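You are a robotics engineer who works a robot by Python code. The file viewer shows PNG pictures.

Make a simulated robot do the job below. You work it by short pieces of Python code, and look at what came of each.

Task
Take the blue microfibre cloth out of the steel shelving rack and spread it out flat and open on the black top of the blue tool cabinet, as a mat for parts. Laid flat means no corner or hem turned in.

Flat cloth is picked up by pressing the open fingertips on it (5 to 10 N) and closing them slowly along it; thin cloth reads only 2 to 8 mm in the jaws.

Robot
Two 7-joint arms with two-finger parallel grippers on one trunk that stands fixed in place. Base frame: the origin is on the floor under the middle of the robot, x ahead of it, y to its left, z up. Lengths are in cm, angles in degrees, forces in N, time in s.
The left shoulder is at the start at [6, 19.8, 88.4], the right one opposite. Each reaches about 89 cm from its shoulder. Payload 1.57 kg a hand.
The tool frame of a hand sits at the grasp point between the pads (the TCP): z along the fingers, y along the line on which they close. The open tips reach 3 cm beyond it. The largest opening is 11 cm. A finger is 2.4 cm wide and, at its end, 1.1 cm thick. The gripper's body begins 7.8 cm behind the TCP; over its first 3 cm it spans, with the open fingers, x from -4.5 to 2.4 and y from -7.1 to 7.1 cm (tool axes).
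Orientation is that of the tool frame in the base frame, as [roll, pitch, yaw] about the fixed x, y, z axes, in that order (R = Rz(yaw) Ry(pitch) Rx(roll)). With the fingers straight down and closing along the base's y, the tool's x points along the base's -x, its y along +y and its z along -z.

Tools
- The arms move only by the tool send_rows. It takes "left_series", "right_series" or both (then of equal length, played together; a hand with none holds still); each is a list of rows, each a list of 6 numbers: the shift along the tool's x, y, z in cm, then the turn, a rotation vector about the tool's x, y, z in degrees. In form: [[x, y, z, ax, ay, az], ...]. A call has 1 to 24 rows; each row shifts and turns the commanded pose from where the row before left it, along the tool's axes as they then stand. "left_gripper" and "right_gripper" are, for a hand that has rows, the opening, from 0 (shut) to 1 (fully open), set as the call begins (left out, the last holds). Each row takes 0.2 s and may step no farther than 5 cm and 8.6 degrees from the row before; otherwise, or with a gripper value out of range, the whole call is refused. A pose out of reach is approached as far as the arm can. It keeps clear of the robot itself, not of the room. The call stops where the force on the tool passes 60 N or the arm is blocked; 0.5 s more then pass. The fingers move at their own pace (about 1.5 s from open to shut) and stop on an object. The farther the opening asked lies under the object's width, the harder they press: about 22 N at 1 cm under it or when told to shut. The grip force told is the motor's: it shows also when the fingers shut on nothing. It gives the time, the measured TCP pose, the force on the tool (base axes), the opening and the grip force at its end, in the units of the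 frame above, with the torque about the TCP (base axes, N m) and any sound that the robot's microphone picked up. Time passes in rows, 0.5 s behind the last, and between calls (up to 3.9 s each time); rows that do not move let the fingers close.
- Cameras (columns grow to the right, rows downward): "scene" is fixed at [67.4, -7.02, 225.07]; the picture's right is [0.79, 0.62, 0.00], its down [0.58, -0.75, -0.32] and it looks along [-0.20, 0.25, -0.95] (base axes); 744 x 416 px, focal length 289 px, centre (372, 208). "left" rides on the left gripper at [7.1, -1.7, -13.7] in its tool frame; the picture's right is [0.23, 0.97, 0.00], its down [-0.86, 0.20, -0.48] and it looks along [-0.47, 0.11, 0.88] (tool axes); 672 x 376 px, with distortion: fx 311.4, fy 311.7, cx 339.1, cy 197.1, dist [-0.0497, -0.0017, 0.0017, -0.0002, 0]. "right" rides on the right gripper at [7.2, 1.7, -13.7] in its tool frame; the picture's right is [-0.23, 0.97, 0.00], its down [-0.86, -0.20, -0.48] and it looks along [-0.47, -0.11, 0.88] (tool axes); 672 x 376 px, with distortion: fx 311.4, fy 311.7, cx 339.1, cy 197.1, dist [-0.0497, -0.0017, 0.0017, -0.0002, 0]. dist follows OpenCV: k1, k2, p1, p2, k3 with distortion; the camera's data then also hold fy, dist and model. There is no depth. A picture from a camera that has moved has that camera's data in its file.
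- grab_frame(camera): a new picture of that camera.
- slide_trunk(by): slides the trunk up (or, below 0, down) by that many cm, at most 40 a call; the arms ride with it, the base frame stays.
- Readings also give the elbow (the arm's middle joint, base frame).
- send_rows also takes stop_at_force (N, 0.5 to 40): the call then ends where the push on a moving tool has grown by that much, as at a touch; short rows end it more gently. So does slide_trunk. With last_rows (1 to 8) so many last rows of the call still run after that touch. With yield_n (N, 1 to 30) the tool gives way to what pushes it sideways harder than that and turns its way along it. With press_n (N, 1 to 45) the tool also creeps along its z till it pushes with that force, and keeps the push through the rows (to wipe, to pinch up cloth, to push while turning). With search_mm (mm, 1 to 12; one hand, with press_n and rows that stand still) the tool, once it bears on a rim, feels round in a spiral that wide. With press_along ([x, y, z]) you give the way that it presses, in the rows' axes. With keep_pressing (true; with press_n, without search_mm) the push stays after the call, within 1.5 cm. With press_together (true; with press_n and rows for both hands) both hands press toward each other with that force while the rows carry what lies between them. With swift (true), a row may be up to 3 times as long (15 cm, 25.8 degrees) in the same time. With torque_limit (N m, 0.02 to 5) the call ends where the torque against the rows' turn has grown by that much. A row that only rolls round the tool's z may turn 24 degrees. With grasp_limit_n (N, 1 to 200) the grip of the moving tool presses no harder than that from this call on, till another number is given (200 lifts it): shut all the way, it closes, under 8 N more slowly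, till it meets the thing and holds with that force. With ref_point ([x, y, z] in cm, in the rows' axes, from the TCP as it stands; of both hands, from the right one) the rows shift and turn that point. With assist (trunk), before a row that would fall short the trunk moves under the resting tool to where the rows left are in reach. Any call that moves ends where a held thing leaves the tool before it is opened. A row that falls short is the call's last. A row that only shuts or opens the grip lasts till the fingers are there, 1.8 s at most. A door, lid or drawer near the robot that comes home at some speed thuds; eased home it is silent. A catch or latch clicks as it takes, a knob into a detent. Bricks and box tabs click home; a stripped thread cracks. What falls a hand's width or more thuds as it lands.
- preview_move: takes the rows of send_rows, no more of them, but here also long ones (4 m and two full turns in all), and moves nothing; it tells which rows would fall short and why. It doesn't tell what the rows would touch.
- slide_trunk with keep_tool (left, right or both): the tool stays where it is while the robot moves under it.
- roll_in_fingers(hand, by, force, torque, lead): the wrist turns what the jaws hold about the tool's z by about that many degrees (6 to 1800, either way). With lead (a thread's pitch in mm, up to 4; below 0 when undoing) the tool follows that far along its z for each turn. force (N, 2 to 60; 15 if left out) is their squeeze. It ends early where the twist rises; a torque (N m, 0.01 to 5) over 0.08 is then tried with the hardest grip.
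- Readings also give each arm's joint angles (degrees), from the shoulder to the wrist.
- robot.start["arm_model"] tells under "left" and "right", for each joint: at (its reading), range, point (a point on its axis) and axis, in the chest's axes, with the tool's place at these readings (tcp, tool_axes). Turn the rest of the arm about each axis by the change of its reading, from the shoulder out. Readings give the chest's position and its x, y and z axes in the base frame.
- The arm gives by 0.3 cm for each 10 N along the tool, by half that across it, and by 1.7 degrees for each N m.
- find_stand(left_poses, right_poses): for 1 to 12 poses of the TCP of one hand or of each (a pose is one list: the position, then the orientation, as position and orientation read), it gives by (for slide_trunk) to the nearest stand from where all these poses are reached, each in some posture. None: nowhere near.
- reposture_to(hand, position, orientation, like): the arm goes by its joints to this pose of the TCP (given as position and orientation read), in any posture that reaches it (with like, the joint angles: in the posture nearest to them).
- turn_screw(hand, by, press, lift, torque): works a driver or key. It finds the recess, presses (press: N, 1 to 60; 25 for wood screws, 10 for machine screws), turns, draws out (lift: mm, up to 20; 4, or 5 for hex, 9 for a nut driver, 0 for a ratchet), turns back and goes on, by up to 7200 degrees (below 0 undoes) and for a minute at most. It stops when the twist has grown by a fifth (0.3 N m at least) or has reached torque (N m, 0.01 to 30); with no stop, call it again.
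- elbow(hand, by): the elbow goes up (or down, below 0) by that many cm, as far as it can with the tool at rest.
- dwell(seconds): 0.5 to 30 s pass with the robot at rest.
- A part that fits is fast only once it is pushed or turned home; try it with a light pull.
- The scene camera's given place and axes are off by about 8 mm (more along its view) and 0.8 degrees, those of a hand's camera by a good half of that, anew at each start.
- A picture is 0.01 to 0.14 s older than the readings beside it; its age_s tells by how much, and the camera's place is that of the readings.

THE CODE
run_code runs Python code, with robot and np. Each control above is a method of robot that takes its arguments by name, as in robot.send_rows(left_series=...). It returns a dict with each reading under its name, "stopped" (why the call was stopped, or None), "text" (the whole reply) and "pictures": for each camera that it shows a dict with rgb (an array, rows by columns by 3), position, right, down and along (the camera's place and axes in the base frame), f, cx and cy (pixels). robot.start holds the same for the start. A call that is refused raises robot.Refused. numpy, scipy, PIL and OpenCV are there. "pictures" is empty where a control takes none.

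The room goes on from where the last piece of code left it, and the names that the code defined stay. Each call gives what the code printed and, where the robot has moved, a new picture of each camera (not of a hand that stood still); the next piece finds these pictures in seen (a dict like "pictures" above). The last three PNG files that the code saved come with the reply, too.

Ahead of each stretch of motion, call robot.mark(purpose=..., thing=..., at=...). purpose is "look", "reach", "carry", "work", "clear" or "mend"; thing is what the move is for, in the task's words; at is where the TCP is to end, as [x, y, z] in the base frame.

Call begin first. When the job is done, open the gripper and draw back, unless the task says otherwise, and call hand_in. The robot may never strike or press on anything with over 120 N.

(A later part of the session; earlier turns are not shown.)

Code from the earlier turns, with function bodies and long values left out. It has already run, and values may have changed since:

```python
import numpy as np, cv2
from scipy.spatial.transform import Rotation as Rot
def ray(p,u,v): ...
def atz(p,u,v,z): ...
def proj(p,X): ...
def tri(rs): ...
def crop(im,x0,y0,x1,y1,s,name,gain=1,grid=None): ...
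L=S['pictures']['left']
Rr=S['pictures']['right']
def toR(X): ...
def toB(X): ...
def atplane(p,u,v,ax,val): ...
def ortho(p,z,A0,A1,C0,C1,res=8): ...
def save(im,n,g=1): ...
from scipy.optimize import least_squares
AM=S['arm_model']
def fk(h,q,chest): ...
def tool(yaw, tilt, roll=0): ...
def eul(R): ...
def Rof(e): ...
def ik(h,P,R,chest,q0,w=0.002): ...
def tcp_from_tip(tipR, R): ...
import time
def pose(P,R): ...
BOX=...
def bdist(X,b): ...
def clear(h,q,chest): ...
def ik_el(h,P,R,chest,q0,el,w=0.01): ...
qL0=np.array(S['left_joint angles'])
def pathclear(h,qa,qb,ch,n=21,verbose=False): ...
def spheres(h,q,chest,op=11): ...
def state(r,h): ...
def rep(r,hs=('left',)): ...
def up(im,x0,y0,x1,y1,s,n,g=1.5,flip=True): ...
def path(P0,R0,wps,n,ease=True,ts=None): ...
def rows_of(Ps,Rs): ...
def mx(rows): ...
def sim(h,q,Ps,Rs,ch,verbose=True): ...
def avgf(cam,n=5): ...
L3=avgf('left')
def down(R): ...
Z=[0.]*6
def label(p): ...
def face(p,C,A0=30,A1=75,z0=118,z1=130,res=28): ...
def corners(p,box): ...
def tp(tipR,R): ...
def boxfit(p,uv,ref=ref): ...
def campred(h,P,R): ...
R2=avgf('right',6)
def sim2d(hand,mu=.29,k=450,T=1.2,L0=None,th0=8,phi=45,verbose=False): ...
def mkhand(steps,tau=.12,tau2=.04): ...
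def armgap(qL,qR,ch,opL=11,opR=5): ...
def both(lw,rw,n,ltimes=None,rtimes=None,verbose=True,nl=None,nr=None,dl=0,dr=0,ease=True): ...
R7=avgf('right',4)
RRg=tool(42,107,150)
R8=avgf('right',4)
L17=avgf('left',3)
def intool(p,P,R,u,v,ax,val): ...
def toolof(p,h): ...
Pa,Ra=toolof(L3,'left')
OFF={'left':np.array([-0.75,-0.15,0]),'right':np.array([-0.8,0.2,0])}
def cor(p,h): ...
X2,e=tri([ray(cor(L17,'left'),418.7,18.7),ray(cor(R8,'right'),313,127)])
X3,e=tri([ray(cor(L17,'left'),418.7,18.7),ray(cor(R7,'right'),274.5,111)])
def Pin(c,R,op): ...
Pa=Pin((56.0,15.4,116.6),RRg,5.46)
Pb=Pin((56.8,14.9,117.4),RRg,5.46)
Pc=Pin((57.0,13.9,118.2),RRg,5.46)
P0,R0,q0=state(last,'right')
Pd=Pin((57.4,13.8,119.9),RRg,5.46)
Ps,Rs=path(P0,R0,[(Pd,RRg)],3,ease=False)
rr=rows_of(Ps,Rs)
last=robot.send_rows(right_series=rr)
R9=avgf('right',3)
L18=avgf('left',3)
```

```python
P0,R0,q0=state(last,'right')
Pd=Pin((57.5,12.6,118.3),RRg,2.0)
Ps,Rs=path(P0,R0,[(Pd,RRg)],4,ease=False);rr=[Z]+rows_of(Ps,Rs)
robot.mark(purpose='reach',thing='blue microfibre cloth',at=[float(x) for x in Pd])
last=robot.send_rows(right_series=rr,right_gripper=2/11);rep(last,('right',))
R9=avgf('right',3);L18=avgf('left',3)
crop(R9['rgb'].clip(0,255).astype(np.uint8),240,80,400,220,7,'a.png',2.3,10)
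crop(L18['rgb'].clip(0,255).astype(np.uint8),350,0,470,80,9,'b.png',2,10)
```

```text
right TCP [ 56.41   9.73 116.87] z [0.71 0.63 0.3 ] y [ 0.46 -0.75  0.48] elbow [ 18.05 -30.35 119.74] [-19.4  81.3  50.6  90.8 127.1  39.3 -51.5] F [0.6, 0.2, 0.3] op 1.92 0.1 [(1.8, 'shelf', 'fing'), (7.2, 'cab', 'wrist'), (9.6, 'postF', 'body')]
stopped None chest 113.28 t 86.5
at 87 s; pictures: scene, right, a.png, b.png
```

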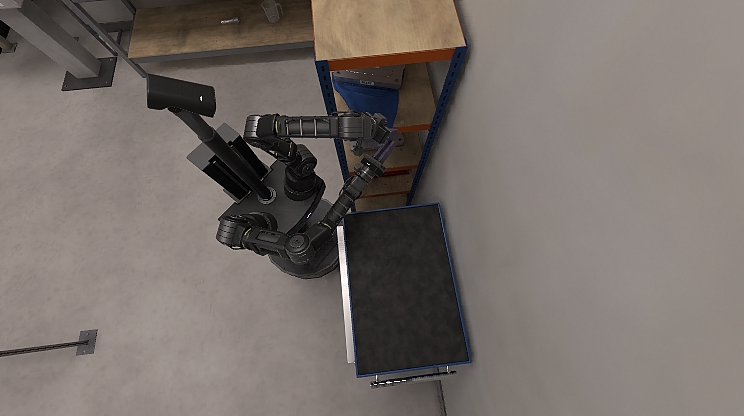

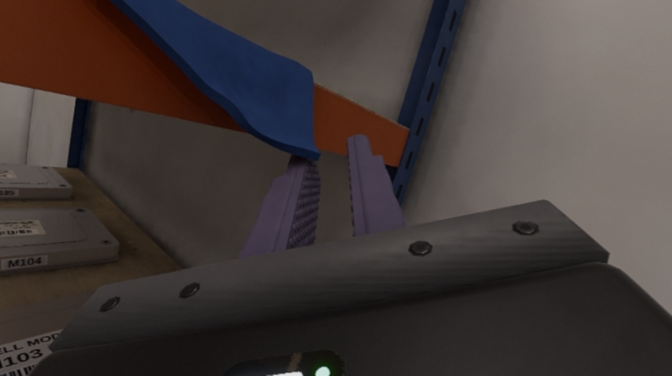

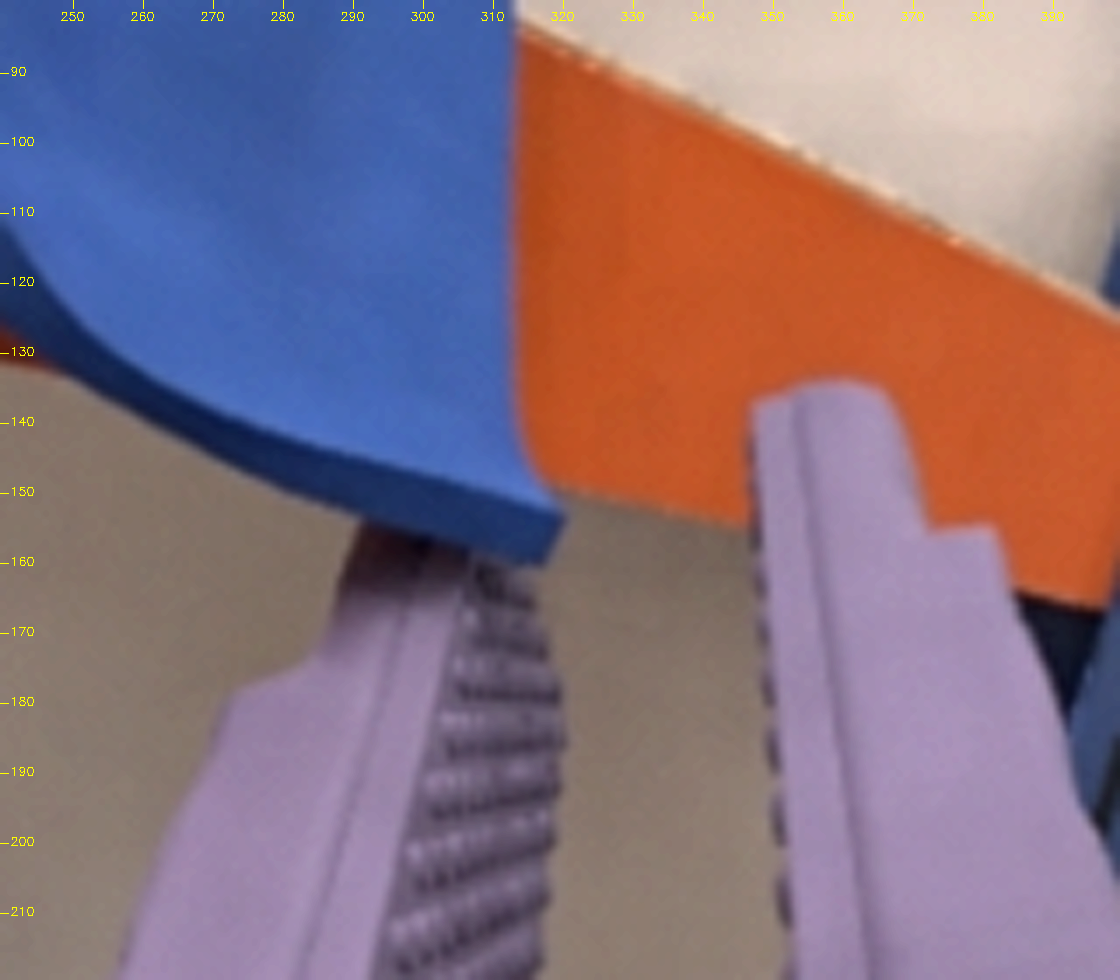

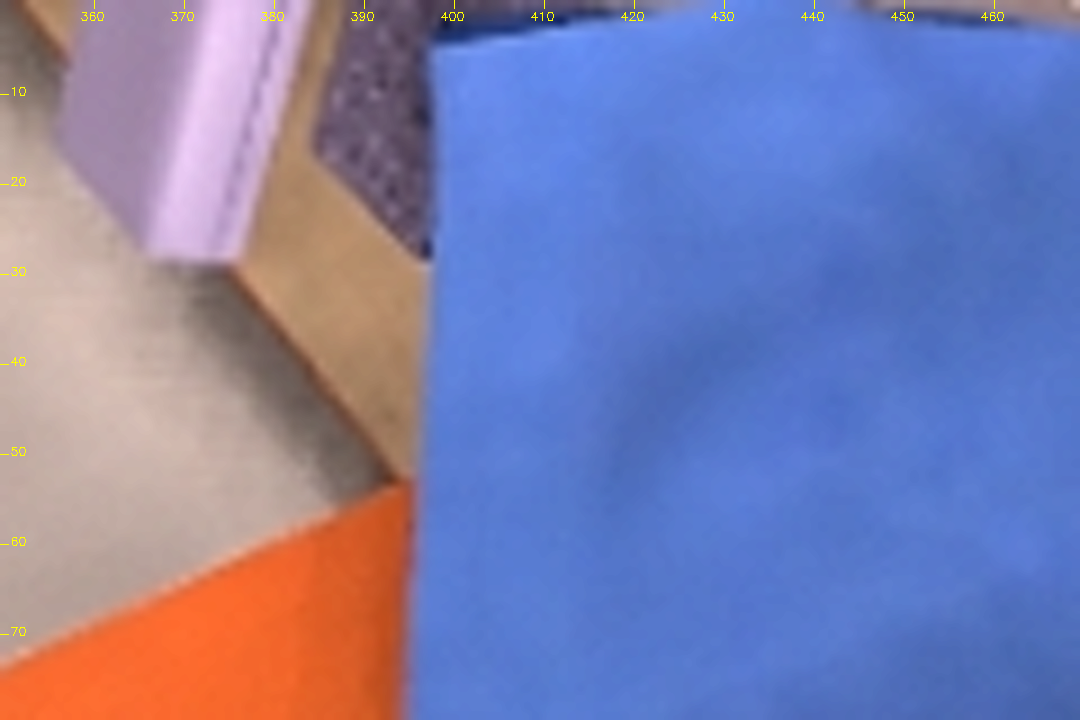

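```python
RR2=tool(28,98,180);print(toR(RR2.T))
P0,R0,q0=state(last,'right')
def Pmid(c,R,x=0.,z=1.3): return toB(c)-R@np.array([x,0,z])
Pe=Pmid((55.85,13.6,115.0),RR2,x=1.2)
Rm=tool(40,105,154)
rw=[(P0+toB((-.3,0.3,-2.6)),Rm),(Pe,RR2)]
lr,rr,Q=both(None,rw,9)
```

```text
[[-0.12 -0.07  0.99]
 [ 0.47 -0.88  0.  ]
 [ 0.87  0.46  0.14]]
steps (np.float64(0.0), np.float64(0.0)) (np.float64(1.5), np.float64(4.2))
1 L [ 54.   6. 137.] [ 80. -41.  49.  91. -20.  80.  53.] 0.0 (10.2, 'postF', 'body') | R [ 56.  10. 114.] [-20.  83.  50.  92. 133.  40. -53.] 0.0 (4.2, 'shelf', 'fing') | (14.9, 'upper', 'wrist')
3 L [ 54.   6. 137.] [ 80. -41.  49.  91. -20.  80.  53.] 0.0 (10.2, 'postF', 'body') | R [ 56.  11. 114.] [-21.  82.  51.  95. 144.  42. -56.] 0.0 (3.9, 'shelf', 'fing') | (12.6, 'upper', 'wrist')
5 L [ 54.   6. 137.] [ 80. -41.  49.  91. -20.  80.  53.] 0.0 (10.2, 'postF', 'body') | R [ 55.  12. 114.] [-23.  82.  52.  97. 154.  45. -57.] 0.0 (3.3, 'shelf', 'fing') | (10.2, 'upper', 'wrist')
7 L [ 54.   6. 137.] [ 80. -41.  49.  91. -20.  80.  53.] 0.0 (10.2, 'postF', 'body') | R [ 55.  13. 114.] [-24.  83.  54.  97. 162.  48. -57.] 0.0 (2.7, 'shelf', 'fing') | (8.0, 'upper', 'wrist')
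8 L [ 54.   6. 137.] [ 80. -41.  49.  91. -20.  80.  53.] 0.0 (10.2, 'postF', 'body') | R [ 55.  13. 114.] [-21.  89.  60.  97. 163.  47. -65.] 0.1 (2.5, 'postF', 'body') | (7.5, 'upper', 'wrist')
every row is in reach
at 87 s; pictures: scene
```

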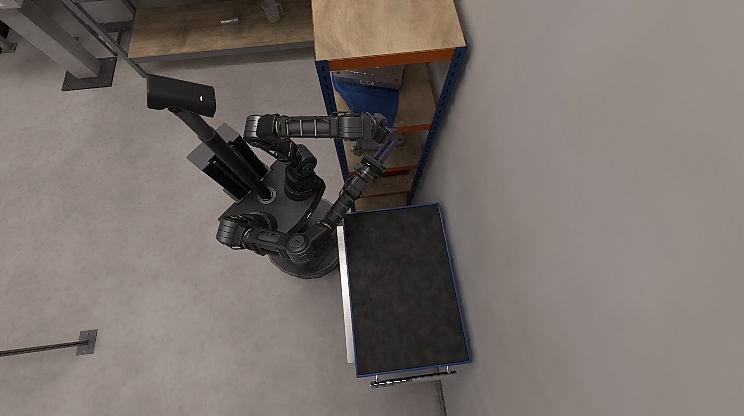

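```python
RR2=tool(34,98,180)
Pe=Pmid((55.85,13.6,115.0),RR2,x=1.2)
rw=[(P0+toB((-.3,0.3,-2.6)),Rm),(Pe,RR2)]
lr,rr,Q=both(None,rw,8,verbose=False);print(Q['right'][-1][0],clear('right',Q['right'][-1][0],113.4))
robot.mark(purpose='mend',thing='blue microfibre cloth',at=[float(x) for x in Pe])
last=robot.send_rows(right_series=rr,right_gripper=2.8/11);rep(last,('right',))
R10=avgf('right',3);L19=avgf('left',3)
crop(R10['rgb'].clip(0,255).astype(np.uint8),240,50,400,190,7,'a.png',2.3,10)
crop(L19['rgb'].clip(0,255).astype(np.uint8),350,0,470,80,9,'b.png',2,10)
```

```text
[-22.27  83.27  54.43  96.58 156.61  40.98 -51.27] [(2.4, 'shelf', 'fing'), (3.9, 'postF', 'body'), (10.6, 'cab', 'wrist')]
right TCP [ 54.92  12.93 113.77] z [0.82 0.56 0.14] y [ 0.56 -0.83  0.  ] elbow [ 18.67 -28.78 119.42] [-21.4  83.7  54.7  96.9 155.7  40.4 -51.6] F [-0.3, -0.3, -0.4] op 2.76 0.2 [(2.5, 'shelf', 'fing'), (4.0, 'postF', 'body'), (10.3, 'cab', 'wrist')]
stopped None chest 113.55 t 88.4
at 89 s; pictures: scene, right, a.png, b.png
```

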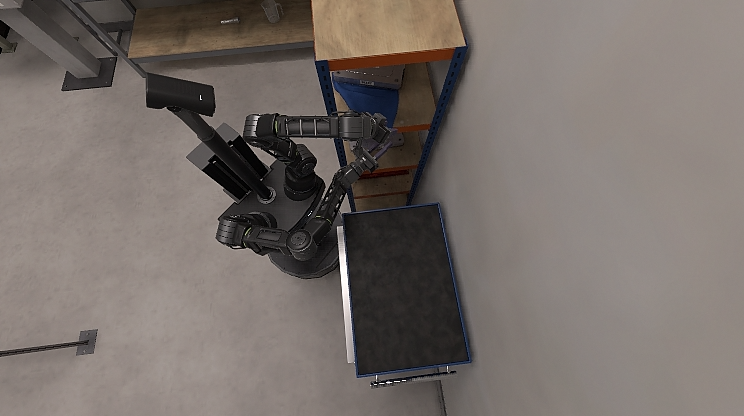

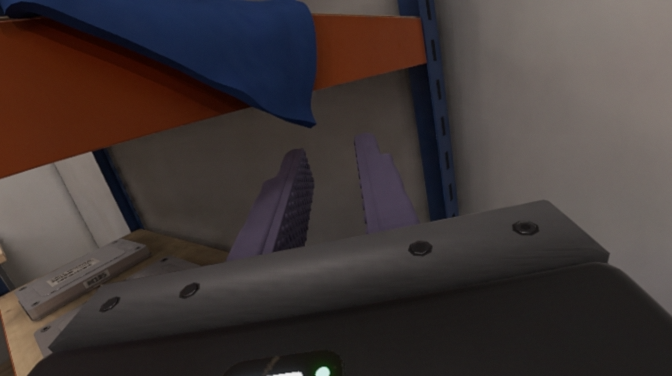

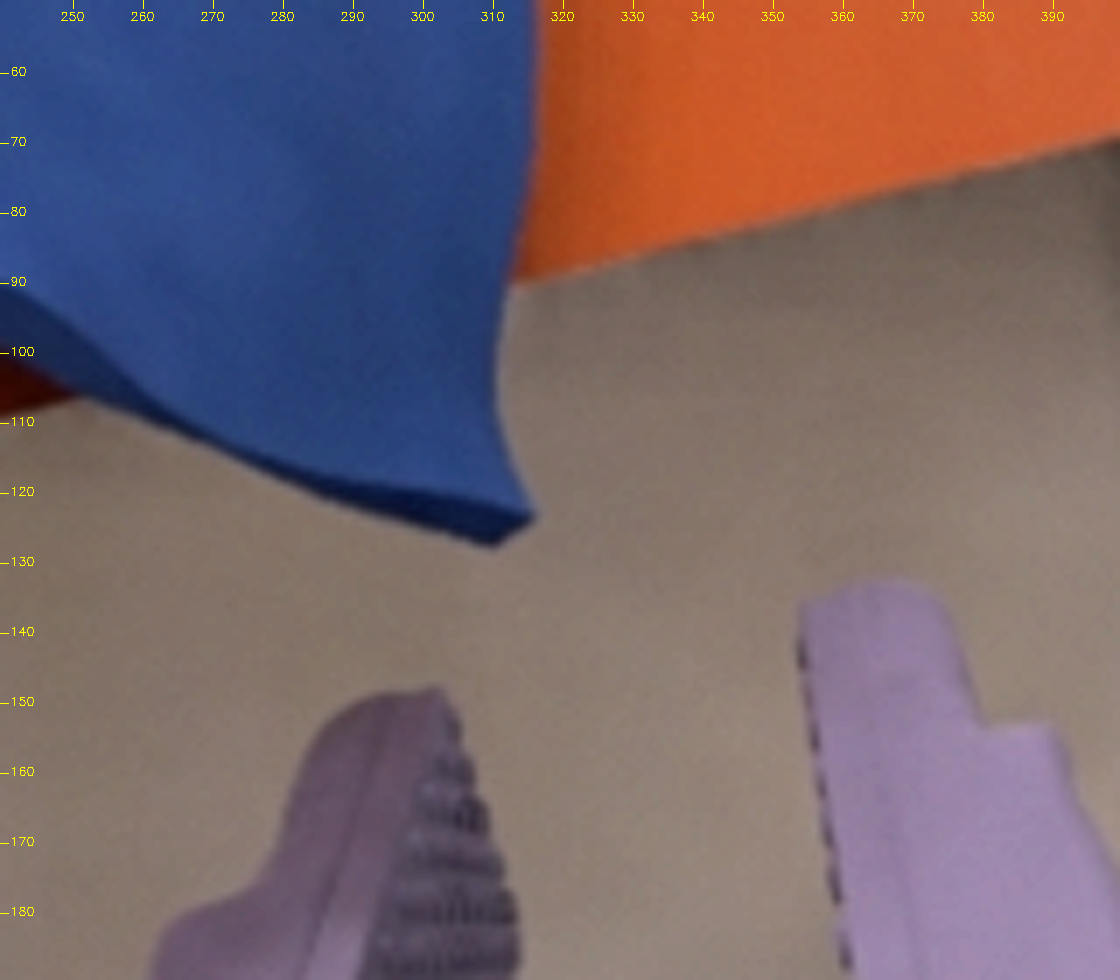

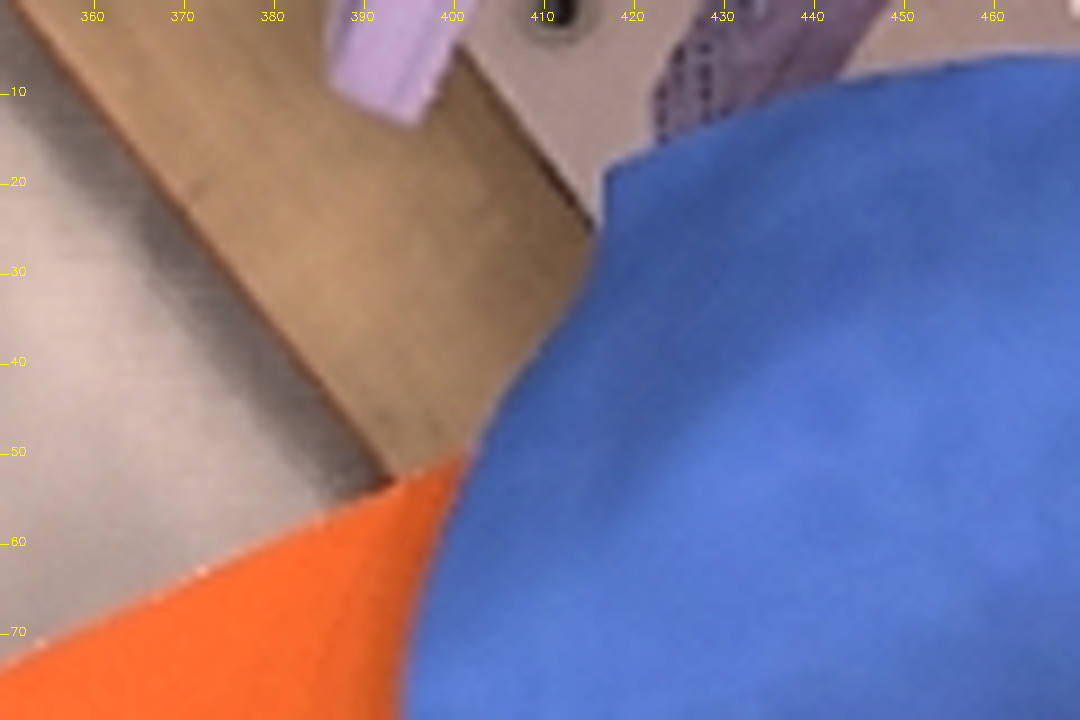

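```python
P0,R0,q0=state(last,'right');cR=cor(R10,'right');cL=cor(L19,'left')
X,e=tri([ray(cL,417,18.7),ray(cR,316,123.5)]);print('F',toR(X),e,R0.T@(X-P0))
# hem: match points of the right picture with the hem's outline in the left picture
hemL=np.array([(417,18.7),(428,14),(440,9),(452,6.5),(465,5.5),(480,6),(500,8)])
hl=np.stack([np.interp(np.linspace(0,6,200),range(7),hemL[:,i]) for i in range(2)],1)
for q in [(300,120.5),(285,117),(270,111),(255,101),(240,90)]:
    c=[tri([ray(cL,*u),ray(cR,*q)]) for u in hl];i=np.argmin([x[1][0] for x in c]);print(q,toR(c[i][0]),round(c[i][1][0],2),R0.T@(c[i][0]-P0))
print('beam low',atplane(cR,313,90,1,15),atplane(cR,395,70,1,15))
```

```text
F [ 55.93  13.71 116.38] [np.float64(0.00848206044330047), np.float64(0.008482060443301036)] [ 2.41 -0.06  1.62]
(300, 120.5) [ 54.66  13.49 116.8 ] 0.0 [ 2.99 -0.6   0.52]
(285, 117) [ 53.62  13.3  117.17] 0.0 [ 3.49 -1.03 -0.38]
(270, 111) [ 52.83  13.19 117.58] 0.01 [ 4.   -1.39 -1.04]
(255, 101) [ 52.1   13.03 118.1 ] 0.01 [ 4.6  -1.66 -1.65]
(240, 90) [ 51.49  12.91 118.59] 0.0 [ 5.17 -1.9  -2.15]
beam low [ 57.78  15.   117.95] [ 67.92  15.   117.96]
at 89 s; pictures: none, as the robot has not moved
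```

```python
Pf=P0+np.array([0,0,2.35])
Ps,Rs=path(P0,R0,[(Pf,R0)],4);rr=rows_of(Ps,Rs)
robot.mark(purpose='reach',thing='blue microfibre cloth',at=[float(x) for x in Pf])
last=robot.send_rows(right_series=rr);rep(last,('right',))
R11=avgf('right',2)
crop(R11['rgb'].clip(0,255).astype(np.uint8),240,80,400,220,7,'a.png',2.3,10)
P0,R0,q0=state(last,'right');print('tip in tool',R0.T@(X-P0))
last=robot.send_rows(right_series=[Z],right_gripper=0,grasp_limit_n=200);rep(last,('right',))
R12=avgf('right',2)
crop(R12['rgb'].clip(0,255).astype(np.uint8),240,80,400,220,7,'b.png',2.3,10)
```

```text
right TCP [ 54.84  12.88 116.01] z [0.82 0.56 0.14] y [ 0.56 -0.83  0.01] elbow [ 18.2  -28.67 121.53] [-22.2  80.4  55.5  97.4 159.   39.5 -51.9] F [0.1, 0.5, -0.6] op 2.76 0.1 [(0.1, 'shelf', 'fing'), (3.9, 'postF', 'body'), (12.2, 'cab', 'wrist')]
stopped None chest 113.53 t 89.8
tip in tool [ 0.18 -0.07  1.41]
right TCP [ 54.89  12.93 116.04] z [0.82 0.56 0.14] y [ 0.56 -0.83  0.  ] elbow [ 18.2  -28.67 121.53] [-22.2  80.5  55.5  97.2 159.1  39.3 -51.8] F [0.0, 0.4, 0.3] op 0.22 22.1 [(0.2, 'shelf', 'fing'), (4.0, 'postF', 'body'), (12.2, 'cab', 'wrist')]
stopped None chest 113.53 t 90.7
at 91 s; pictures: scene, right, a.png, b.png
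```

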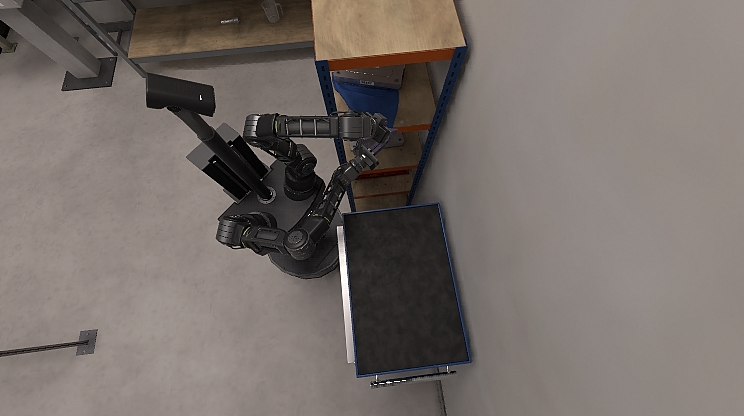

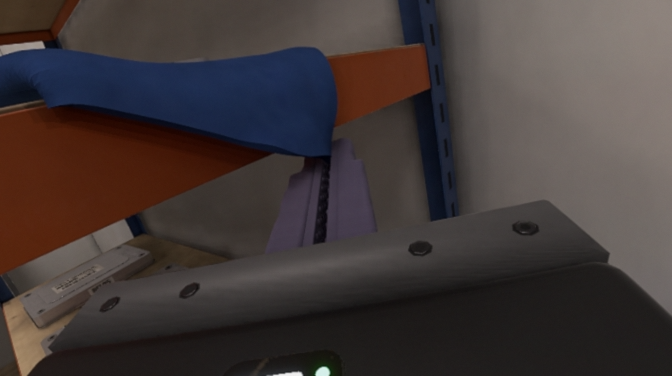

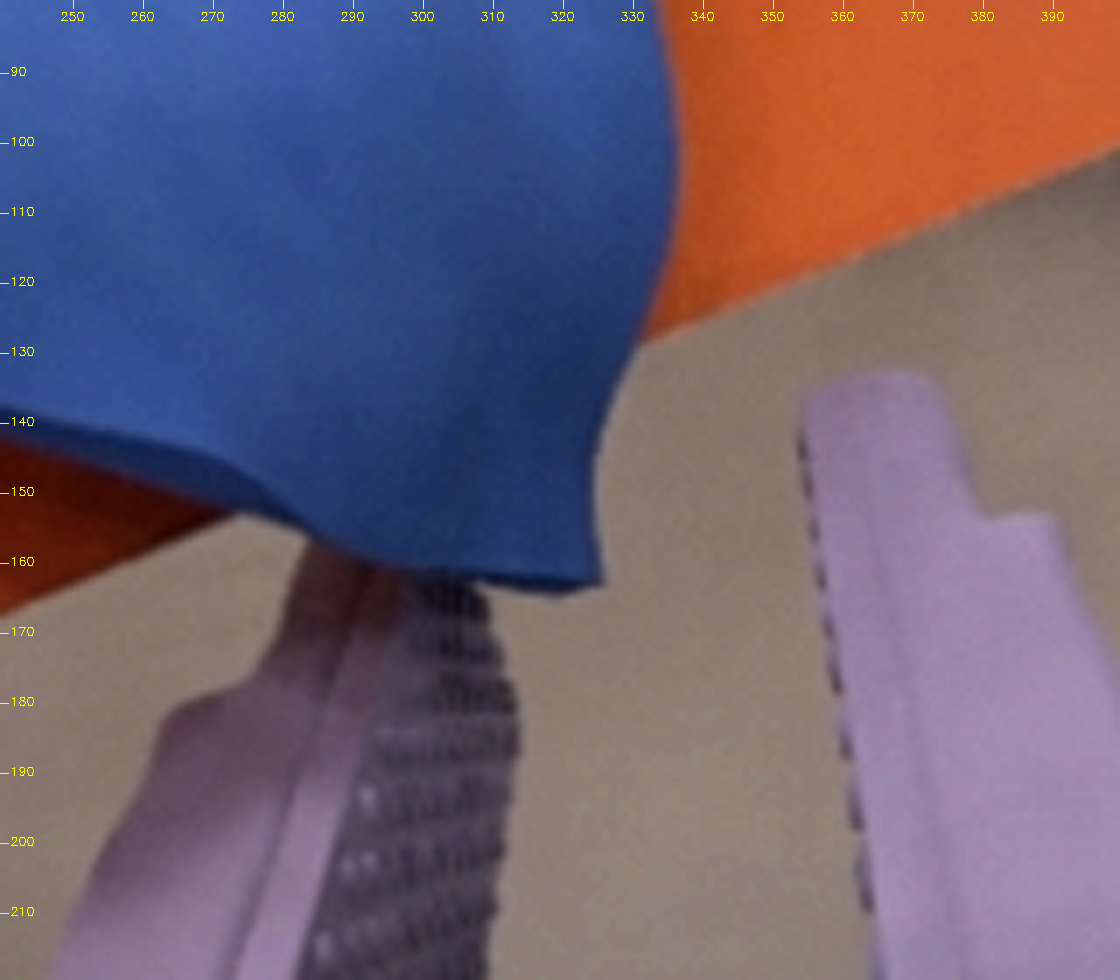

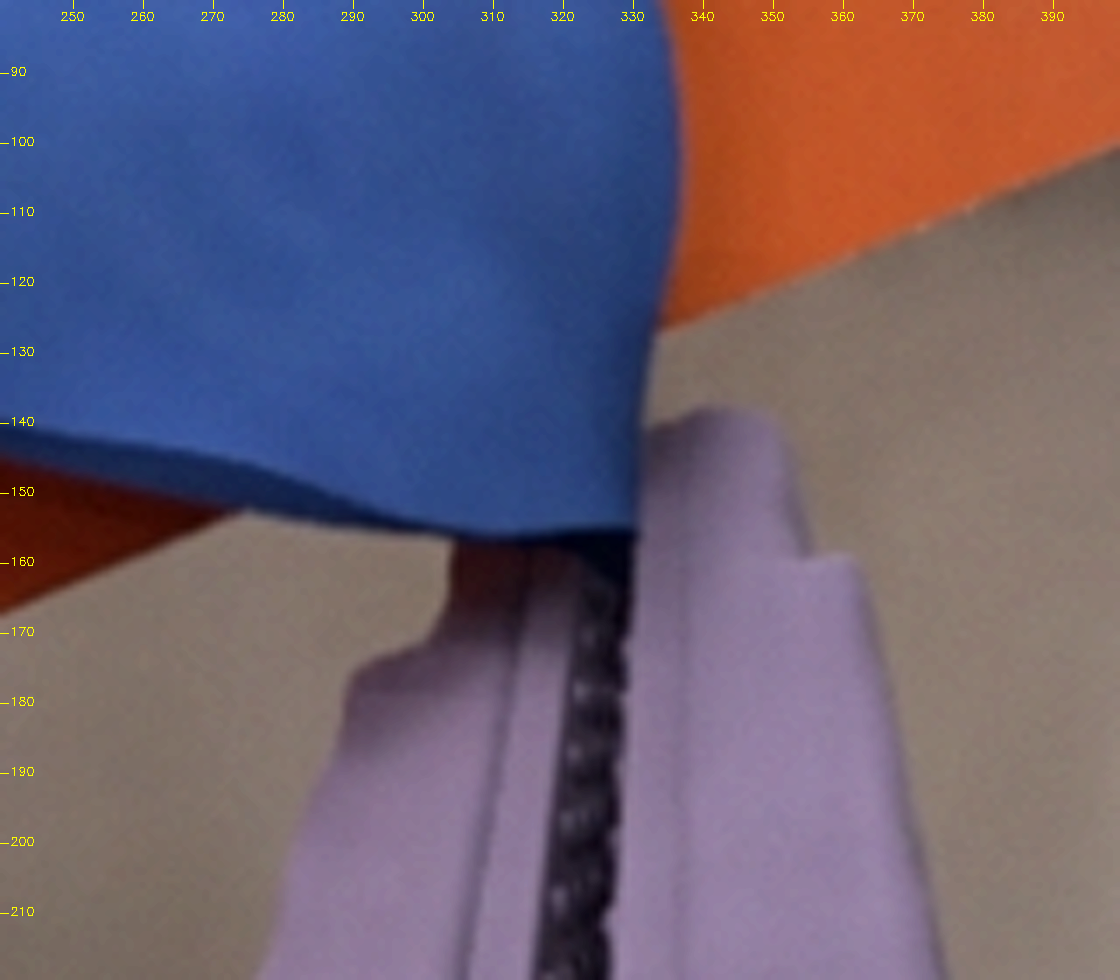

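```python
GR=np.array([0.8,0,1.6])
def gp(c,R): return toB(c)-R@GR
RR3=tool(52,96,185)
rw=[(gp((57,11,117.2),tool(40,98,182)),tool(40,98,182)),(gp((59.5,9.3,119.8),RR3),RR3)]
lr,rr,Q=both(None,rw,7,verbose=False);print(Q['right'][-1][0],robot.preview_move(right_series=rr)['text'])
robot.mark(purpose='carry',thing='blue microfibre cloth',at=[float(x) for x in rw[-1][0]])
last=robot.send_rows(right_series=rr+[Z]*2);rep(last,('left','right'));print(toR(last['right_mean force']))
qL=state(last,'left')[2];qR=state(last,'right')[2]
def jpath(qa,qb,ch=113.4,n=21,op=4):
    Ta=fk('left',qa,ch)[0];Tb=fk('left',qb,ch)[0];u=(Tb-Ta)/np.linalg.norm(Tb-Ta);dev=0;w=[];g=[];zm=999;mast=99
    for s in np.linspace(0,1,n):
        q=qa+(qb-qa)*s;T,R,p,_=fk('left',q,ch);t=np.clip((T-Ta)@u,0,np.linalg.norm(Tb-Ta))
        dev=max(dev,np.linalg.norm(T-Ta-u*t));zm=min(zm,T[2]);w.append(clear('left',q,ch)[0]+(round(s,2),));g.append(armgap(q,qR,ch,op,1)+(round(s,2),))
        mast=min(mast,np.linalg.norm(p[3][:2]-[-3,0]))
    return min(w),min(g),round(dev,1),round(zm,1),round(mast,1)
for tcp,yaw,tilt in (((54,20,131),72,56),((56,8,136),65,56),((58,0,138),50,56),((60,-8,140),30,56)):
    R=tool(yaw,tilt)
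    for el in ((30,-10,135),(26,-6,141)):
        q,e=ik_el('left',toB(tcp),R,113.4,np.array([-50,55,-125,105,10,50,40.]),np.array(el),w=0.003)
        print(tcp,yaw,round(e,1),q.round(0),toR(fk('left',q,113.4)[2][3]).round(0),jpath(qL,q))
```

```text
[ -9.18 100.79  82.56  79.98 132.93  -8.02 -46.2 ] every row is in reach
left TCP [ 54.24   5.56 137.17] z [ 0.51  0.43 -0.74] y [-0.64  0.77 -0.  ] elbow [ 11.72   5.   143.49] [ 76.7 -39.1  49.2  91.6 -22.8  80.5  55.7] F [-0.6, -0.3, 0.4] op 3.8 0.0 [(10.2, 'postF', 'body'), (10.7, 'top', 'body'), (12.3, 'board', 'body')]
right TCP [ 58.44   8.22 118.86] z [0.62 0.78 0.1 ] y [ 0.79 -0.61 -0.09] elbow [ 17.88 -31.85 110.11] [ -8.7 101.5  83.3  80.9 123.1  -7.9 -37.3] F [-0.4, 0.3, 1.3] op 0.22 21.7 [(1.0, 'shelf', 'fing'), (8.6, 'cab', 'elbow'), (9.9, 'hand', 'elbow')]
stopped None chest 113.53 t 92.6
[-0.34  1.    0.19]
(54, 20, 131) 72 0.0 [ -51.   73. -141.  108.   13.   63.   38.] [ 21. -15. 131.] ((-7.7, 'postF', 'elbow', np.float64(0.35)), (-3.0, 'cam', 'fing', np.float64(0.4)), np.float64(34.8), np.float64(96.2), np.float64(14.2))
(54, 20, 131) 72 0.0 [ -69.   58. -134.  108.  -15.   63.   62.] [ 16.  -8. 138.] ((-7.0, 'postF', 'elbow', np.float64(0.3)), (-4.3, 'wrist', 'fing', np.float64(0.75)), np.float64(30.1), np.float64(101.2), np.float64(14.2))
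(56, 8, 136) 65 0.0 [ -53.   75. -140.   90.   16.   79.   40.] [ 20. -16. 131.] ((-7.3, 'postF', 'elbow', np.float64(0.35)), (-2.5, 'cam', 'fing', np.float64(0.45)), np.float64(37.2), np.float64(100.6), np.float64(14.2))
(56, 8, 136) 65 0.0 [ -75.   51. -121.   90.  -22.   80.   69.] [ 15.  -6. 140.] ((-7.2, 'postF', 'elbow', np.float64(0.35)), (-3.0, 'body', 'fing', np.float64(0.65)), np.float64(28.1), np.float64(108.7), np.float64(14.2))
(58, 0, 138) 50 0.0 [ -55.   77. -141.   83.   25.   80.   33.] [ 19. -16. 130.] ((-7.1, 'postF', 'elbow', np.float64(0.35)), (-2.6, 'cam', 'fing', np.float64(0.5)), np.float64(37.4), np.float64(101.8), np.float64(14.2))
(58, 0, 138) 50 0.0 [ -77.   51. -116.   83.  -18.   78.   63.] [ 15.  -6. 140.] ((-6.8, 'postF', 'elbow', np.float64(0.35)), (-1.4, 'body', 'fing', np.float64(0.6)), np.float64(28.2), np.float64(110.8), np.float64(14.2))
(60, -8, 140) 30 0.0 [ -54.   78. -145.   78.   42.   80.   19.] [ 19. -17. 130.] ((-6.9, 'postF', 'elbow', np.float64(0.35)), (-1.7, 'cam', 'fing', np.float64(0.5)), np.float64(36.8), np.float64(102.5), np.float64(14.2))
(60, -8, 140) 30 0.0 [ -80.   48. -110.   78.  -16.   72.   54.] [ 15.  -4. 141.] ((-6.7, 'postF', 'elbow', np.float64(0.35)), (0.4, 'fing', 'fing', np.float64(0.45)), np.float64(26.4), np.float64(113.9), np.float64(14.2))
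at 93 s; pictures: scene, right
```

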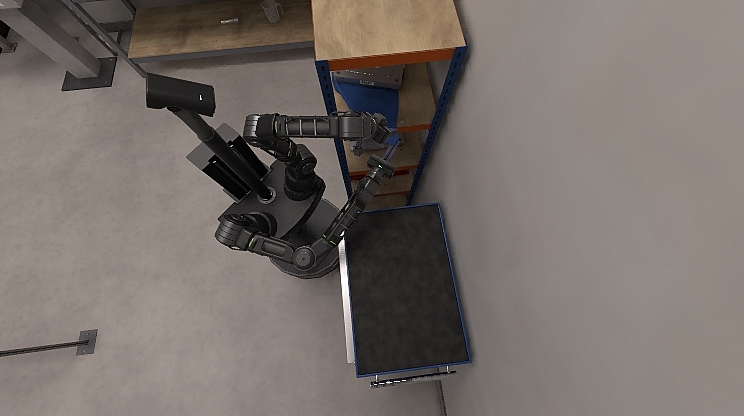

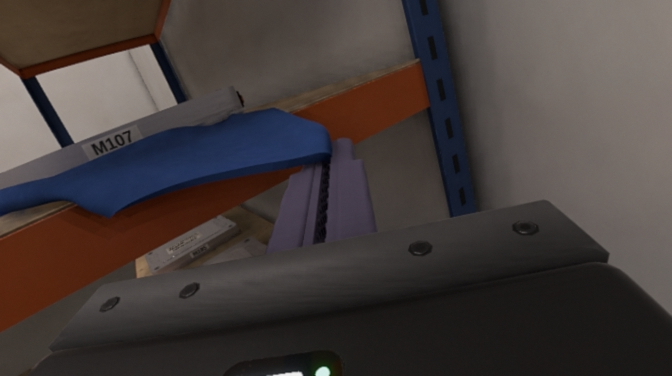

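```python
cR=cor(R10,'right');print('post edge',atplane(cor(R2,'right'),585,60,1,14.8),atplane(cor(R2,'right'),635,90,1,14.8))
def ikfix(h,P,R,ch,q0,j,val):
    rg=np.array(AM[h]['range']);q0=np.array(q0,float)
    def f(q):
        T,Rt,p,_=fk(h,q,ch);return np.r_[T-P,np.degrees(Rot.from_matrix(Rt@R.T).as_rotvec())*.5,q[j]-val]
    r=least_squares(f,np.clip(q0,rg[:,0]+.6,rg[:,1]-.6),bounds=(rg[:,0]+.5,rg[:,1]-.5));return r.x,np.linalg.norm(r.fun)
for A in (52,55,58):
  for yaw in (80,90):
    o=[]
    for q1 in (118,127):
        for C in (42,44,46):
            R=tool(yaw,64);q,e=ikfix('left',toB((A,C,125))-R@[0,0,3],R,113.4,[120,-35,42,108,-40,40,70],0,q1)
            o.append([c for c in clear('left',q,113.4) if c[1]=='postF'][0][0])
    print(A,yaw,o)
# via search
best=[]
rng=np.random.default_rng(0)
R=tool(72,56);qT,e=ik_el('left',toB((54,22,131)),R,113.4,np.array([-50,55,-125,105,10,50,40.]),np.array((27,-10,136)),w=0.003);print('target',qT.round(0))
for q1 in (-45,-25):
  for q2 in (0,15):
    for q3 in (-20,-45):
      for q4 in (80,95):
        v=np.array([q1,q2,q3,q4,-15,60,45.]);a=jpath(qL,v,n=11);b=jpath(v,qT,n=11)
        print(v[:4],toR(fk('left',v,113.4)[0]).round(0),a[0][:3],a[1][0],a[2],'|',b[0][:3],b[1][0],b[2])
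```

```text
post edge [ 37.59  14.8  129.99] [ 33.55  14.8  133.97]
52 80 [0.5, -1.0, -2.0, 1.4, 0.2, -1.0]
52 90 [1.7, 0.4, -1.2, 3.2, 1.7, 0.4]
55 80 [1.4, -0.2, -1.3, 2.6, 1.2, -0.1]
55 90 [1.5, -0.0, -1.6, 3.2, 1.8, 0.2]
58 80 [1.4, -0.0, -1.4, 3.1, 1.6, 0.2]
58 90 [-1.3, -2.8, -4.2, 0.9, -0.8, -2.6]
target [ -54.   68. -140.  109.    7.   60.   42.]
[-45.   0. -20.  80.] [ 47. -31. 140.] (-2.2, 'postF', 'elbow') 10.7 6.1 | (-2.8, 'shelf', 'fing') -1.8 28.8
[-45.   0. -20.  95.] [ 43. -30. 128.] (-1.5, 'postF', 'elbow') 4.8 5.9 | (-3.4, 'shelf', 'fing') -3.6 26.9
[-45.   0. -45.  80.] [ 64. -18. 132.] (-5.6, 'postF', 'elbow') 11.0 6.2 | (-3.3, 'shelf', 'fing') -0.3 20.4
[-45.   0. -45.  95.] [ 58. -18. 121.] (-5.5, 'postF', 'elbow') 2.6 5.8 | (-3.3, 'shelf', 'fing') -3.4 19.3
[-45.  15. -20.  80.] [ 44. -38. 129.] (-1.5, 'postF', 'elbow') 7.8 8.7 | (-3.6, 'shelf', 'fing') -1.2 26.1
[-45.  15. -20.  95.] [ 40. -34. 118.] (-1.1, 'postF', 'elbow') 3.2 8.4 | (-3.1, 'shelf', 'fing') -4.3 24.1
[-45.  15. -45.  80.] [ 62. -24. 125.] (-4.2, 'postF', 'elbow') 7.6 8.4 | (-2.2, 'shelf', 'fing') -0.0 17.9
[-45.  15. -45.  95.] [ 56. -21. 114.] (-4.1, 'postF', 'elbow') 1.5 7.6 | (-2.9, 'shelf', 'fing') -3.5 16.7
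[-25.   0. -20.  80.] [ 61. -21. 134.] (-3.6, 'postF', 'elbow') 10.9 5.1 | (-2.8, 'shelf', 'fing') -2.6 26.5
[-25.   0. -20.  95.] [ 56. -21. 122.] (-3.2, 'postF', 'elbow') 3.4 4.9 | (-2.9, 'shelf', 'fing') -4.6 24.8
[-25.   0. -45.  80.] [ 72.  -3. 126.] (-7.0, 'postF', 'elbow') 8.7 7.1 | (-3.8, 'postF', 'elbow') -0.3 18.2
[-25.   0. -45.  95.] [ 65.  -4. 116.] (-6.4, 'postF', 'elbow') 0.6 6.5 | (-3.6, 'postF', 'elbow') -3.3 16.9
[-25.  15. -20.  80.] [ 59. -28. 123.] (-2.7, 'postF', 'elbow') 7.6 7.3 | (-3.1, 'shelf', 'fing') -2.9 23.2
[-25.  15. -20.  95.] [ 53. -25. 112.] (-2.4, 'postF', 'elbow') 1.6 6.9 | (-3.5, 'shelf', 'fing') -4.8 21.5
[-25.  15. -45.  80.] [ 71.  -9. 119.] (-5.5, 'postF', 'elbow') 5.7 8.1 | (-3.6, 'shelf', 'fing') -1.2 15.1
[-25.  15. -45.  95.] [ 64.  -7. 108.] (-5.2, 'postF', 'elbow') -0.3 7.2 | (-3.3, 'shelf', 'fing') -3.7 14.1
at 93 s; pictures: none, as the robot has not moved
```

```python
BOX['postF']=((33.3,14.8,0),(37.7,19,160));BOX['postB']=((74.5,14.8,0),(79,19,160));BOX['shelf']=((33.3,15,118),(79,130,122.2));BOX['top']=((33.3,14.8,154.8),(79,18.5,160))
for A in (52,54,56):
  for yaw in (84,90):
    o=[]
    for q1 in (118,127):
        for C in (44,46,48):
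            R=tool(yaw,74,-180);q,e=ikfix('left',toB((A,C,124.6))-R@[0,0,3],R,113.4,[120,-35,42,108,-40,40,-110],0,q1)
            o.append([c for c in clear('left',q,113.4) if c[1]=='postF'][0][0])
    print(A,yaw,o,q.round(0),armgap(q,qR,113.4,11,1))
s16=avgf('scene',5);L20=avgf('left',3)
print('box now',boxfit(L20,[(512.3,177.4),(565.8,176.6),(567.4,189.7),(512.3,190.7)]))
crop(L20['rgb'].clip(0,255).astype(np.uint8),500,165,580,205,12,'a.png',1.6,10)
```

```text
52 84 [0.4, -0.9, -2.3, 1.9, 0.5, -0.7] [127. -36.  44. 121. -69.  37. -73.] (13.5, 'wrist', 'fing')
52 90 [0.7, -0.6, -2.2, 2.5, 1.0, -0.4] [127. -31.  49. 116. -69.  49. -72.] (12.3, 'wrist', 'fing')
54 84 [0.7, -0.8, -2.0, 2.3, 0.9, -0.4] [127. -32.  47. 117. -70.  41. -72.] (12.6, 'wrist', 'fing')
54 90 [-0.1, -1.7, -3.4, 2.3, 0.4, -1.5] [127. -26.  52. 112. -71.  53. -71.] (11.7, 'wrist', 'fing')
56 84 [0.4, -1.3, -2.9, 2.3, 0.8, -1.0] [127. -28.  51. 113. -73.  46. -72.] (12.0, 'wrist', 'fing')
56 90 [-2.0, -3.5, -5.0, 0.3, -1.5, -3.3] [127. -21.  56. 108. -74.  59. -70.] (11.2, 'wrist', 'fing')
box now (array([ -3.9 , -11.43,   0.08, -17.35]), np.float64(0.4593351796376055))
at 93 s; pictures: a.png
```

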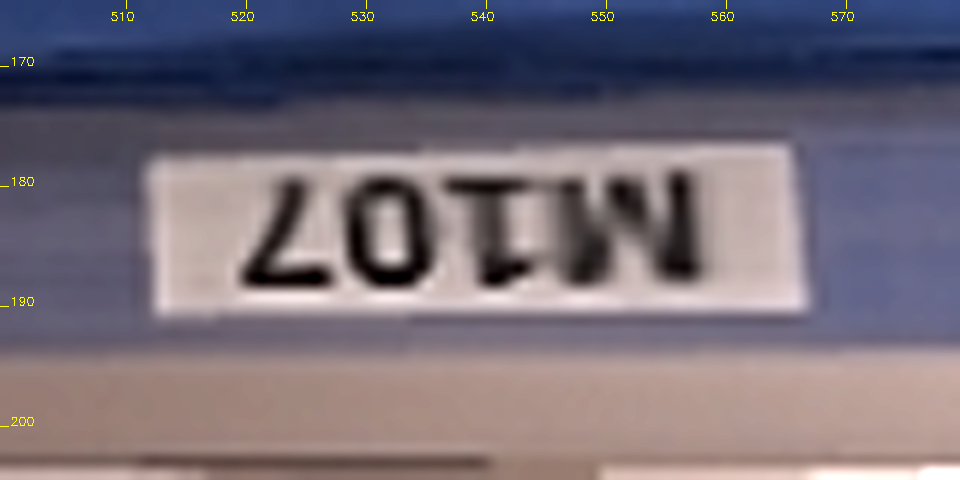

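```python
from scipy.optimize import minimize
print('start pose clearance',clear('left',qL0,113.4))
SR=spheres('right',qR,113.4,1);XR=np.array([s[0] for s in SR]);rR=np.array([s[1] for s in SR])
def fast(q,op=4):
    o=spheres('left',q,113.4,op);Xb=np.array([s[0] for s in o]);r=np.array([s[1] for s in o]);X=toR(Xb)
    c=min((bdist(X,BOX[n])-r).min() for n in ('postF','shelf','top','cab','postB'))
    g=(np.linalg.norm(Xb[:,None]-XR[None],axis=2)-r[:,None]-rR[None]).min()
    T=fk('left',q,113.4)[0];return c,g,T
rg=np.array(AM['left']['range'])
def legs(v,qT,n=9):
    L_=0;pen=0;cm=99;gm=99
    for qa,qb in ((qL,v),(v,qT)):
        res=[fast(qa+(qb-qa)*s) for s in np.linspace(0,1,n)]
        T=np.array([r[2] for r in res]);L_+=np.linalg.norm(np.diff(T,axis=0),axis=1).sum()
        u=(T[-1]-T[0]);u/=np.linalg.norm(u);dev=np.linalg.norm(np.cross(T-T[0],u),axis=1).max()
        sink=min(T[0,2],T[-1,2])-T[:,2].min()
        c=np.array([r[0] for r in res]);g=np.array([r[1] for r in res]);cm=min(cm,c.min());gm=min(gm,g.min())
        pen+=(np.maximum(0,2.5-c)**2).sum()*20+(np.maximum(0,7-g)**2).sum()*5+max(0,dev-15)**2*5+max(0,sink-3)**2*10
        L_+=0.1*np.abs(qb-qa).max()
    return L_+pen,L_,cm,gm
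Rt_=tool(58,58);qT,e=ik_el('left',toB((58,6,137)),Rt_,113.4,np.array([-50,55,-125,105,10,50,40.]),np.array((25,-11,137)),w=0.003);print('target',qT.round(0),e,toR(fk('left',qT,113.4)[2][3]))
t0=time.time()
r=minimize(lambda v:legs(v,qT)[0],np.array([-60,15,-15,70,0,60,45.]),method='Powell',bounds=[(a+8,b-8) for a,b in rg],options=dict(maxfev=700,xtol=1))
v=r.x;print(v.round(0),legs(v,qT,21),toR(fk('left',v,113.4)[0]),time.time()-t0)
```

```text
start pose clearance [(0.9, 'postF', 'elbow'), (7.0, 'top', 'elbow'), (10.2, 'shelf', 'upper')]
target [ -62.   67. -131.   89.    4.   73.   48.] 0.00010243505278867812 [ 17.15 -12.97 134.48]
[-104.   40.  -29.   94.  -68.   73.  -22.] (np.float64(1329.9742496903891), np.float64(188.23130259837228), np.float64(-0.6937786038012188), np.float64(4.94802153954943)) [ 10.18 -41.44 128.14] 12.611704587936401
at 93 s; pictures: none, as the robot has not moved
```

```python
def fastp(q):
    T,R,p,_=fk('left',q,113.4)
    X=toR(np.array([p[1]+(p[3]-p[1])*s for s in (.6,.8)]+[p[3]+(p[4]-p[3])*s for s in (0,.33,.66,1)]+[p[4]+(p[5]-p[4])*s for s in (.15,.3,.5,.75,1)]))
    r=np.array([5,5,6,6,6,6,4,4,4,4,5])
    return (bdist(X,BOX['postF'])-r).min(),toR(p[5])
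res=[]
for q1 in range(-110,-29,20):
  for q2 in (0,15,30,45):
    for q3 in range(-60,41,20):
      for q4 in (70,95):
        v=np.array([q1,q2,q3,q4,0,60,45.]);c=99;Ln=0
        for qa,qb in ((qL,v),(v,qT)):
            o=[fastp(qa+(qb-qa)*s) for s in np.linspace(0,1,13)]
            c=min(c,min(x[0] for x in o));Ln+=np.linalg.norm(np.diff([x[1] for x in o],axis=0),axis=1).sum()
        res.append((round(c,1),round(Ln),v[:4].tolist(),fastp(v)[1].round(0)))
good=sorted([r for r in res if r[0]>0.5],key=lambda r:r[1])
for g in good[:15]:print(g)
print(max(res,key=lambda r:r[0]))
```

```text
(np.float64(0.6), 89, [-50.0, 0.0, 0.0, 95.0], array([ 24., -19., 153.]))
(np.float64(1.2), 90, [-30.0, 0.0, 20.0, 70.0], array([ 28., -12., 165.]))
(np.float64(1.7), 93, [-30.0, 0.0, 20.0, 95.0], array([ 24., -19., 153.]))
(np.float64(1.1), 101, [-70.0, 0.0, 0.0, 70.0], array([ 16.,  -9., 167.]))
(np.float64(1.9), 104, [-70.0, 0.0, 0.0, 95.0], array([ 12., -15., 155.]))
(np.float64(2.6), 106, [-50.0, 0.0, 20.0, 70.0], array([ 16.,  -9., 167.]))
(np.float64(2.6), 110, [-50.0, 0.0, 20.0, 95.0], array([ 12., -15., 155.]))
(np.float64(2.6), 112, [-30.0, 0.0, 40.0, 70.0], array([ 16.,  -9., 167.]))
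(np.float64(1.1), 113, [-30.0, 15.0, 40.0, 70.0], array([ 18., -21., 161.]))
(np.float64(1.3), 114, [-50.0, 15.0, 20.0, 70.0], array([ 13., -21., 161.]))
(np.float64(0.6), 115, [-70.0, 15.0, 0.0, 70.0], array([ 10., -20., 161.]))
(np.float64(2.6), 116, [-30.0, 0.0, 40.0, 95.0], array([ 12., -15., 155.]))
(np.float64(0.8), 117, [-110.0, 0.0, -20.0, 95.0], array([  1.,  -7., 156.]))
(np.float64(1.9), 118, [-90.0, 0.0, 0.0, 70.0], array([  7.,  -2., 168.]))
(np.float64(1.2), 119, [-70.0, 15.0, 0.0, 95.0], array([  6., -24., 147.]))
(np.float64(3.9), 203, [-110.0, 15.0, 40.0, 70.0], array([-14.,  24., 158.]))
at 93 s; pictures: none, as the robot has not moved
```

```python
best=None
for q5 in (-90,-60,-30,0):
  for q6 in (45,60,75):
    v=np.array([-36,3,20,88,q5,q6,50.]);o=legs(v,qT,13)
    if best is None or o[0]<best[0][0]:best=(o,v)
    print(q5,q6,np.round(o,1),toR(fk('left',v,113.4)[0]).round(0))
v=best[1];print(v,jpath(qL,v),jpath(v,qT))
for qa,qb in ((qL,v),(v,qT)):
    for s in np.linspace(0,1,7):
        q=qa+(qb-qa)*s;T,R,p,_=fk('left',q,113.4);print(toR(T).round(0),toR(p[3]).round(0),toR(p[5]).round(0),clear('left',q,113.4)[0],armgap(q,qR,113.4,4,1))
print('head',[atz(s16,*q,z).round(0) for z in (165,175) for q in [(147,80),(215,92),(212,113)]])
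```

```text
-90 45 [5536.1  187.     1.8    2.2] [ 35. -39. 157.]
-90 60 [5114.2  170.3    1.8    2. ] [ 39. -35. 155.]
-90 75 [4709.8  153.8    1.8    1.7] [ 42. -30. 153.]
-60 45 [7024.4  185.9    1.8    2.7] [ 30. -40. 149.]
-60 60 [6677.7  169.2    1.8    2.4] [ 34. -37. 145.]
-60 75 [6395.9  152.7    1.8    1.6] [ 36. -32. 142.]
-30 45 [8441.2  192.5    1.8    3. ] [ 23. -40. 145.]
-30 60 [8218.7  177.9    1.8    2.1] [ 25. -37. 140.]
-30 75 [7502.5  163.3    1.8    1.1] [ 26. -32. 136.]
0 45 [9641.6  205.     1.8    2.4] [ 14. -39. 144.]
0 60 [9499.6  194.2    1.8    1.5] [ 14. -35. 139.]
0 75 [8773.8  182.8    1.8    0.3] [ 14. -30. 136.]
[-36.   3.  20.  88. -90.  75.  50.] ((1.8, 'postF', 'elbow', np.float64(0.9)), (11.7, 'fing', 'cam', np.float64(0.0)), np.float64(7.5), np.float64(137.1), np.float64(14.2)) ((2.2, 'postF', 'elbow', np.float64(0.0)), (1.4, 'cam', 'cam', np.float64(0.8)), np.float64(28.5), np.float64(116.3), np.float64(24.5))
[ 54.   5. 137.] [ 12.   5. 143.] [ 42.  -5. 155.] (9.9, 'top', 'body') (11.7, 'fing', 'cam')
[ 55.   4. 140.] [ 12.  11. 144.] [ 39.  -4. 157.] (8.5, 'top', 'body') (13.2, 'fing', 'cam')
[ 56.   1. 142.] [ 15.  16. 144.] [ 38.  -4. 158.] (6.2, 'postF', 'elbow') (14.3, 'fing', 'cam')
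[ 57.  -5. 144.] [ 19.  18. 143.] [ 37.  -6. 158.] (3.4, 'postF', 'elbow') (16.0, 'fing', 'cam')
[ 56. -12. 146.] [ 23.  18. 143.] [ 34. -10. 157.] (2.3, 'postF', 'elbow') (18.9, 'fing', 'cam')
[ 51. -21. 149.] [ 25.  16. 143.] [ 29. -15. 157.] (1.9, 'postF', 'elbow') (20.2, 'upper', 'body')
[ 42. -30. 153.] [ 25.  12. 143.] [ 21. -19. 156.] (2.2, 'postF', 'elbow') (19.7, 'upper', 'body')
[ 42. -30. 153.] [ 25.  12. 143.] [ 21. -19. 156.] (2.2, 'postF', 'elbow') (19.7, 'upper', 'body')
[ 54. -30. 135.] [ 27.   6. 143.] [ 33. -27. 146.] (4.6, 'postF', 'elbow') (15.8, 'cam', 'fore')
[ 60. -23. 122.] [ 27.   1. 142.] [ 43. -29. 137.] (9.1, 'postF', 'elbow') (8.3, 'cam', 'fore')
[ 64. -12. 116.] [ 26.  -4. 140.] [ 51. -25. 132.] (10.5, 'postF', 'upper') (4.0, 'cam', 'wrist')
[ 64.  -3. 118.] [ 24.  -7. 139.] [ 55. -20. 133.] (10.7, 'shelf', 'fing') (3.2, 'body', 'cam')
[ 63.   3. 126.] [ 21. -10. 137.] [ 55. -15. 140.] (6.7, 'shelf', 'fing') (1.7, 'cam', 'cam')
[ 58.   6. 137.] [ 17. -13. 134.] [ 47. -11. 150.] (10.8, 'postF', 'upper') (9.0, 'cam', 'cam')
head [array([-12.,   1., 165.]), array([  4.,   9., 165.]), array([  9.,   4., 165.]), array([  1.,  -1., 175.]), array([ 15.,   6., 175.]), array([ 18.,   2., 175.])]
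at 93 s; pictures: none, as the robot has not moved
```

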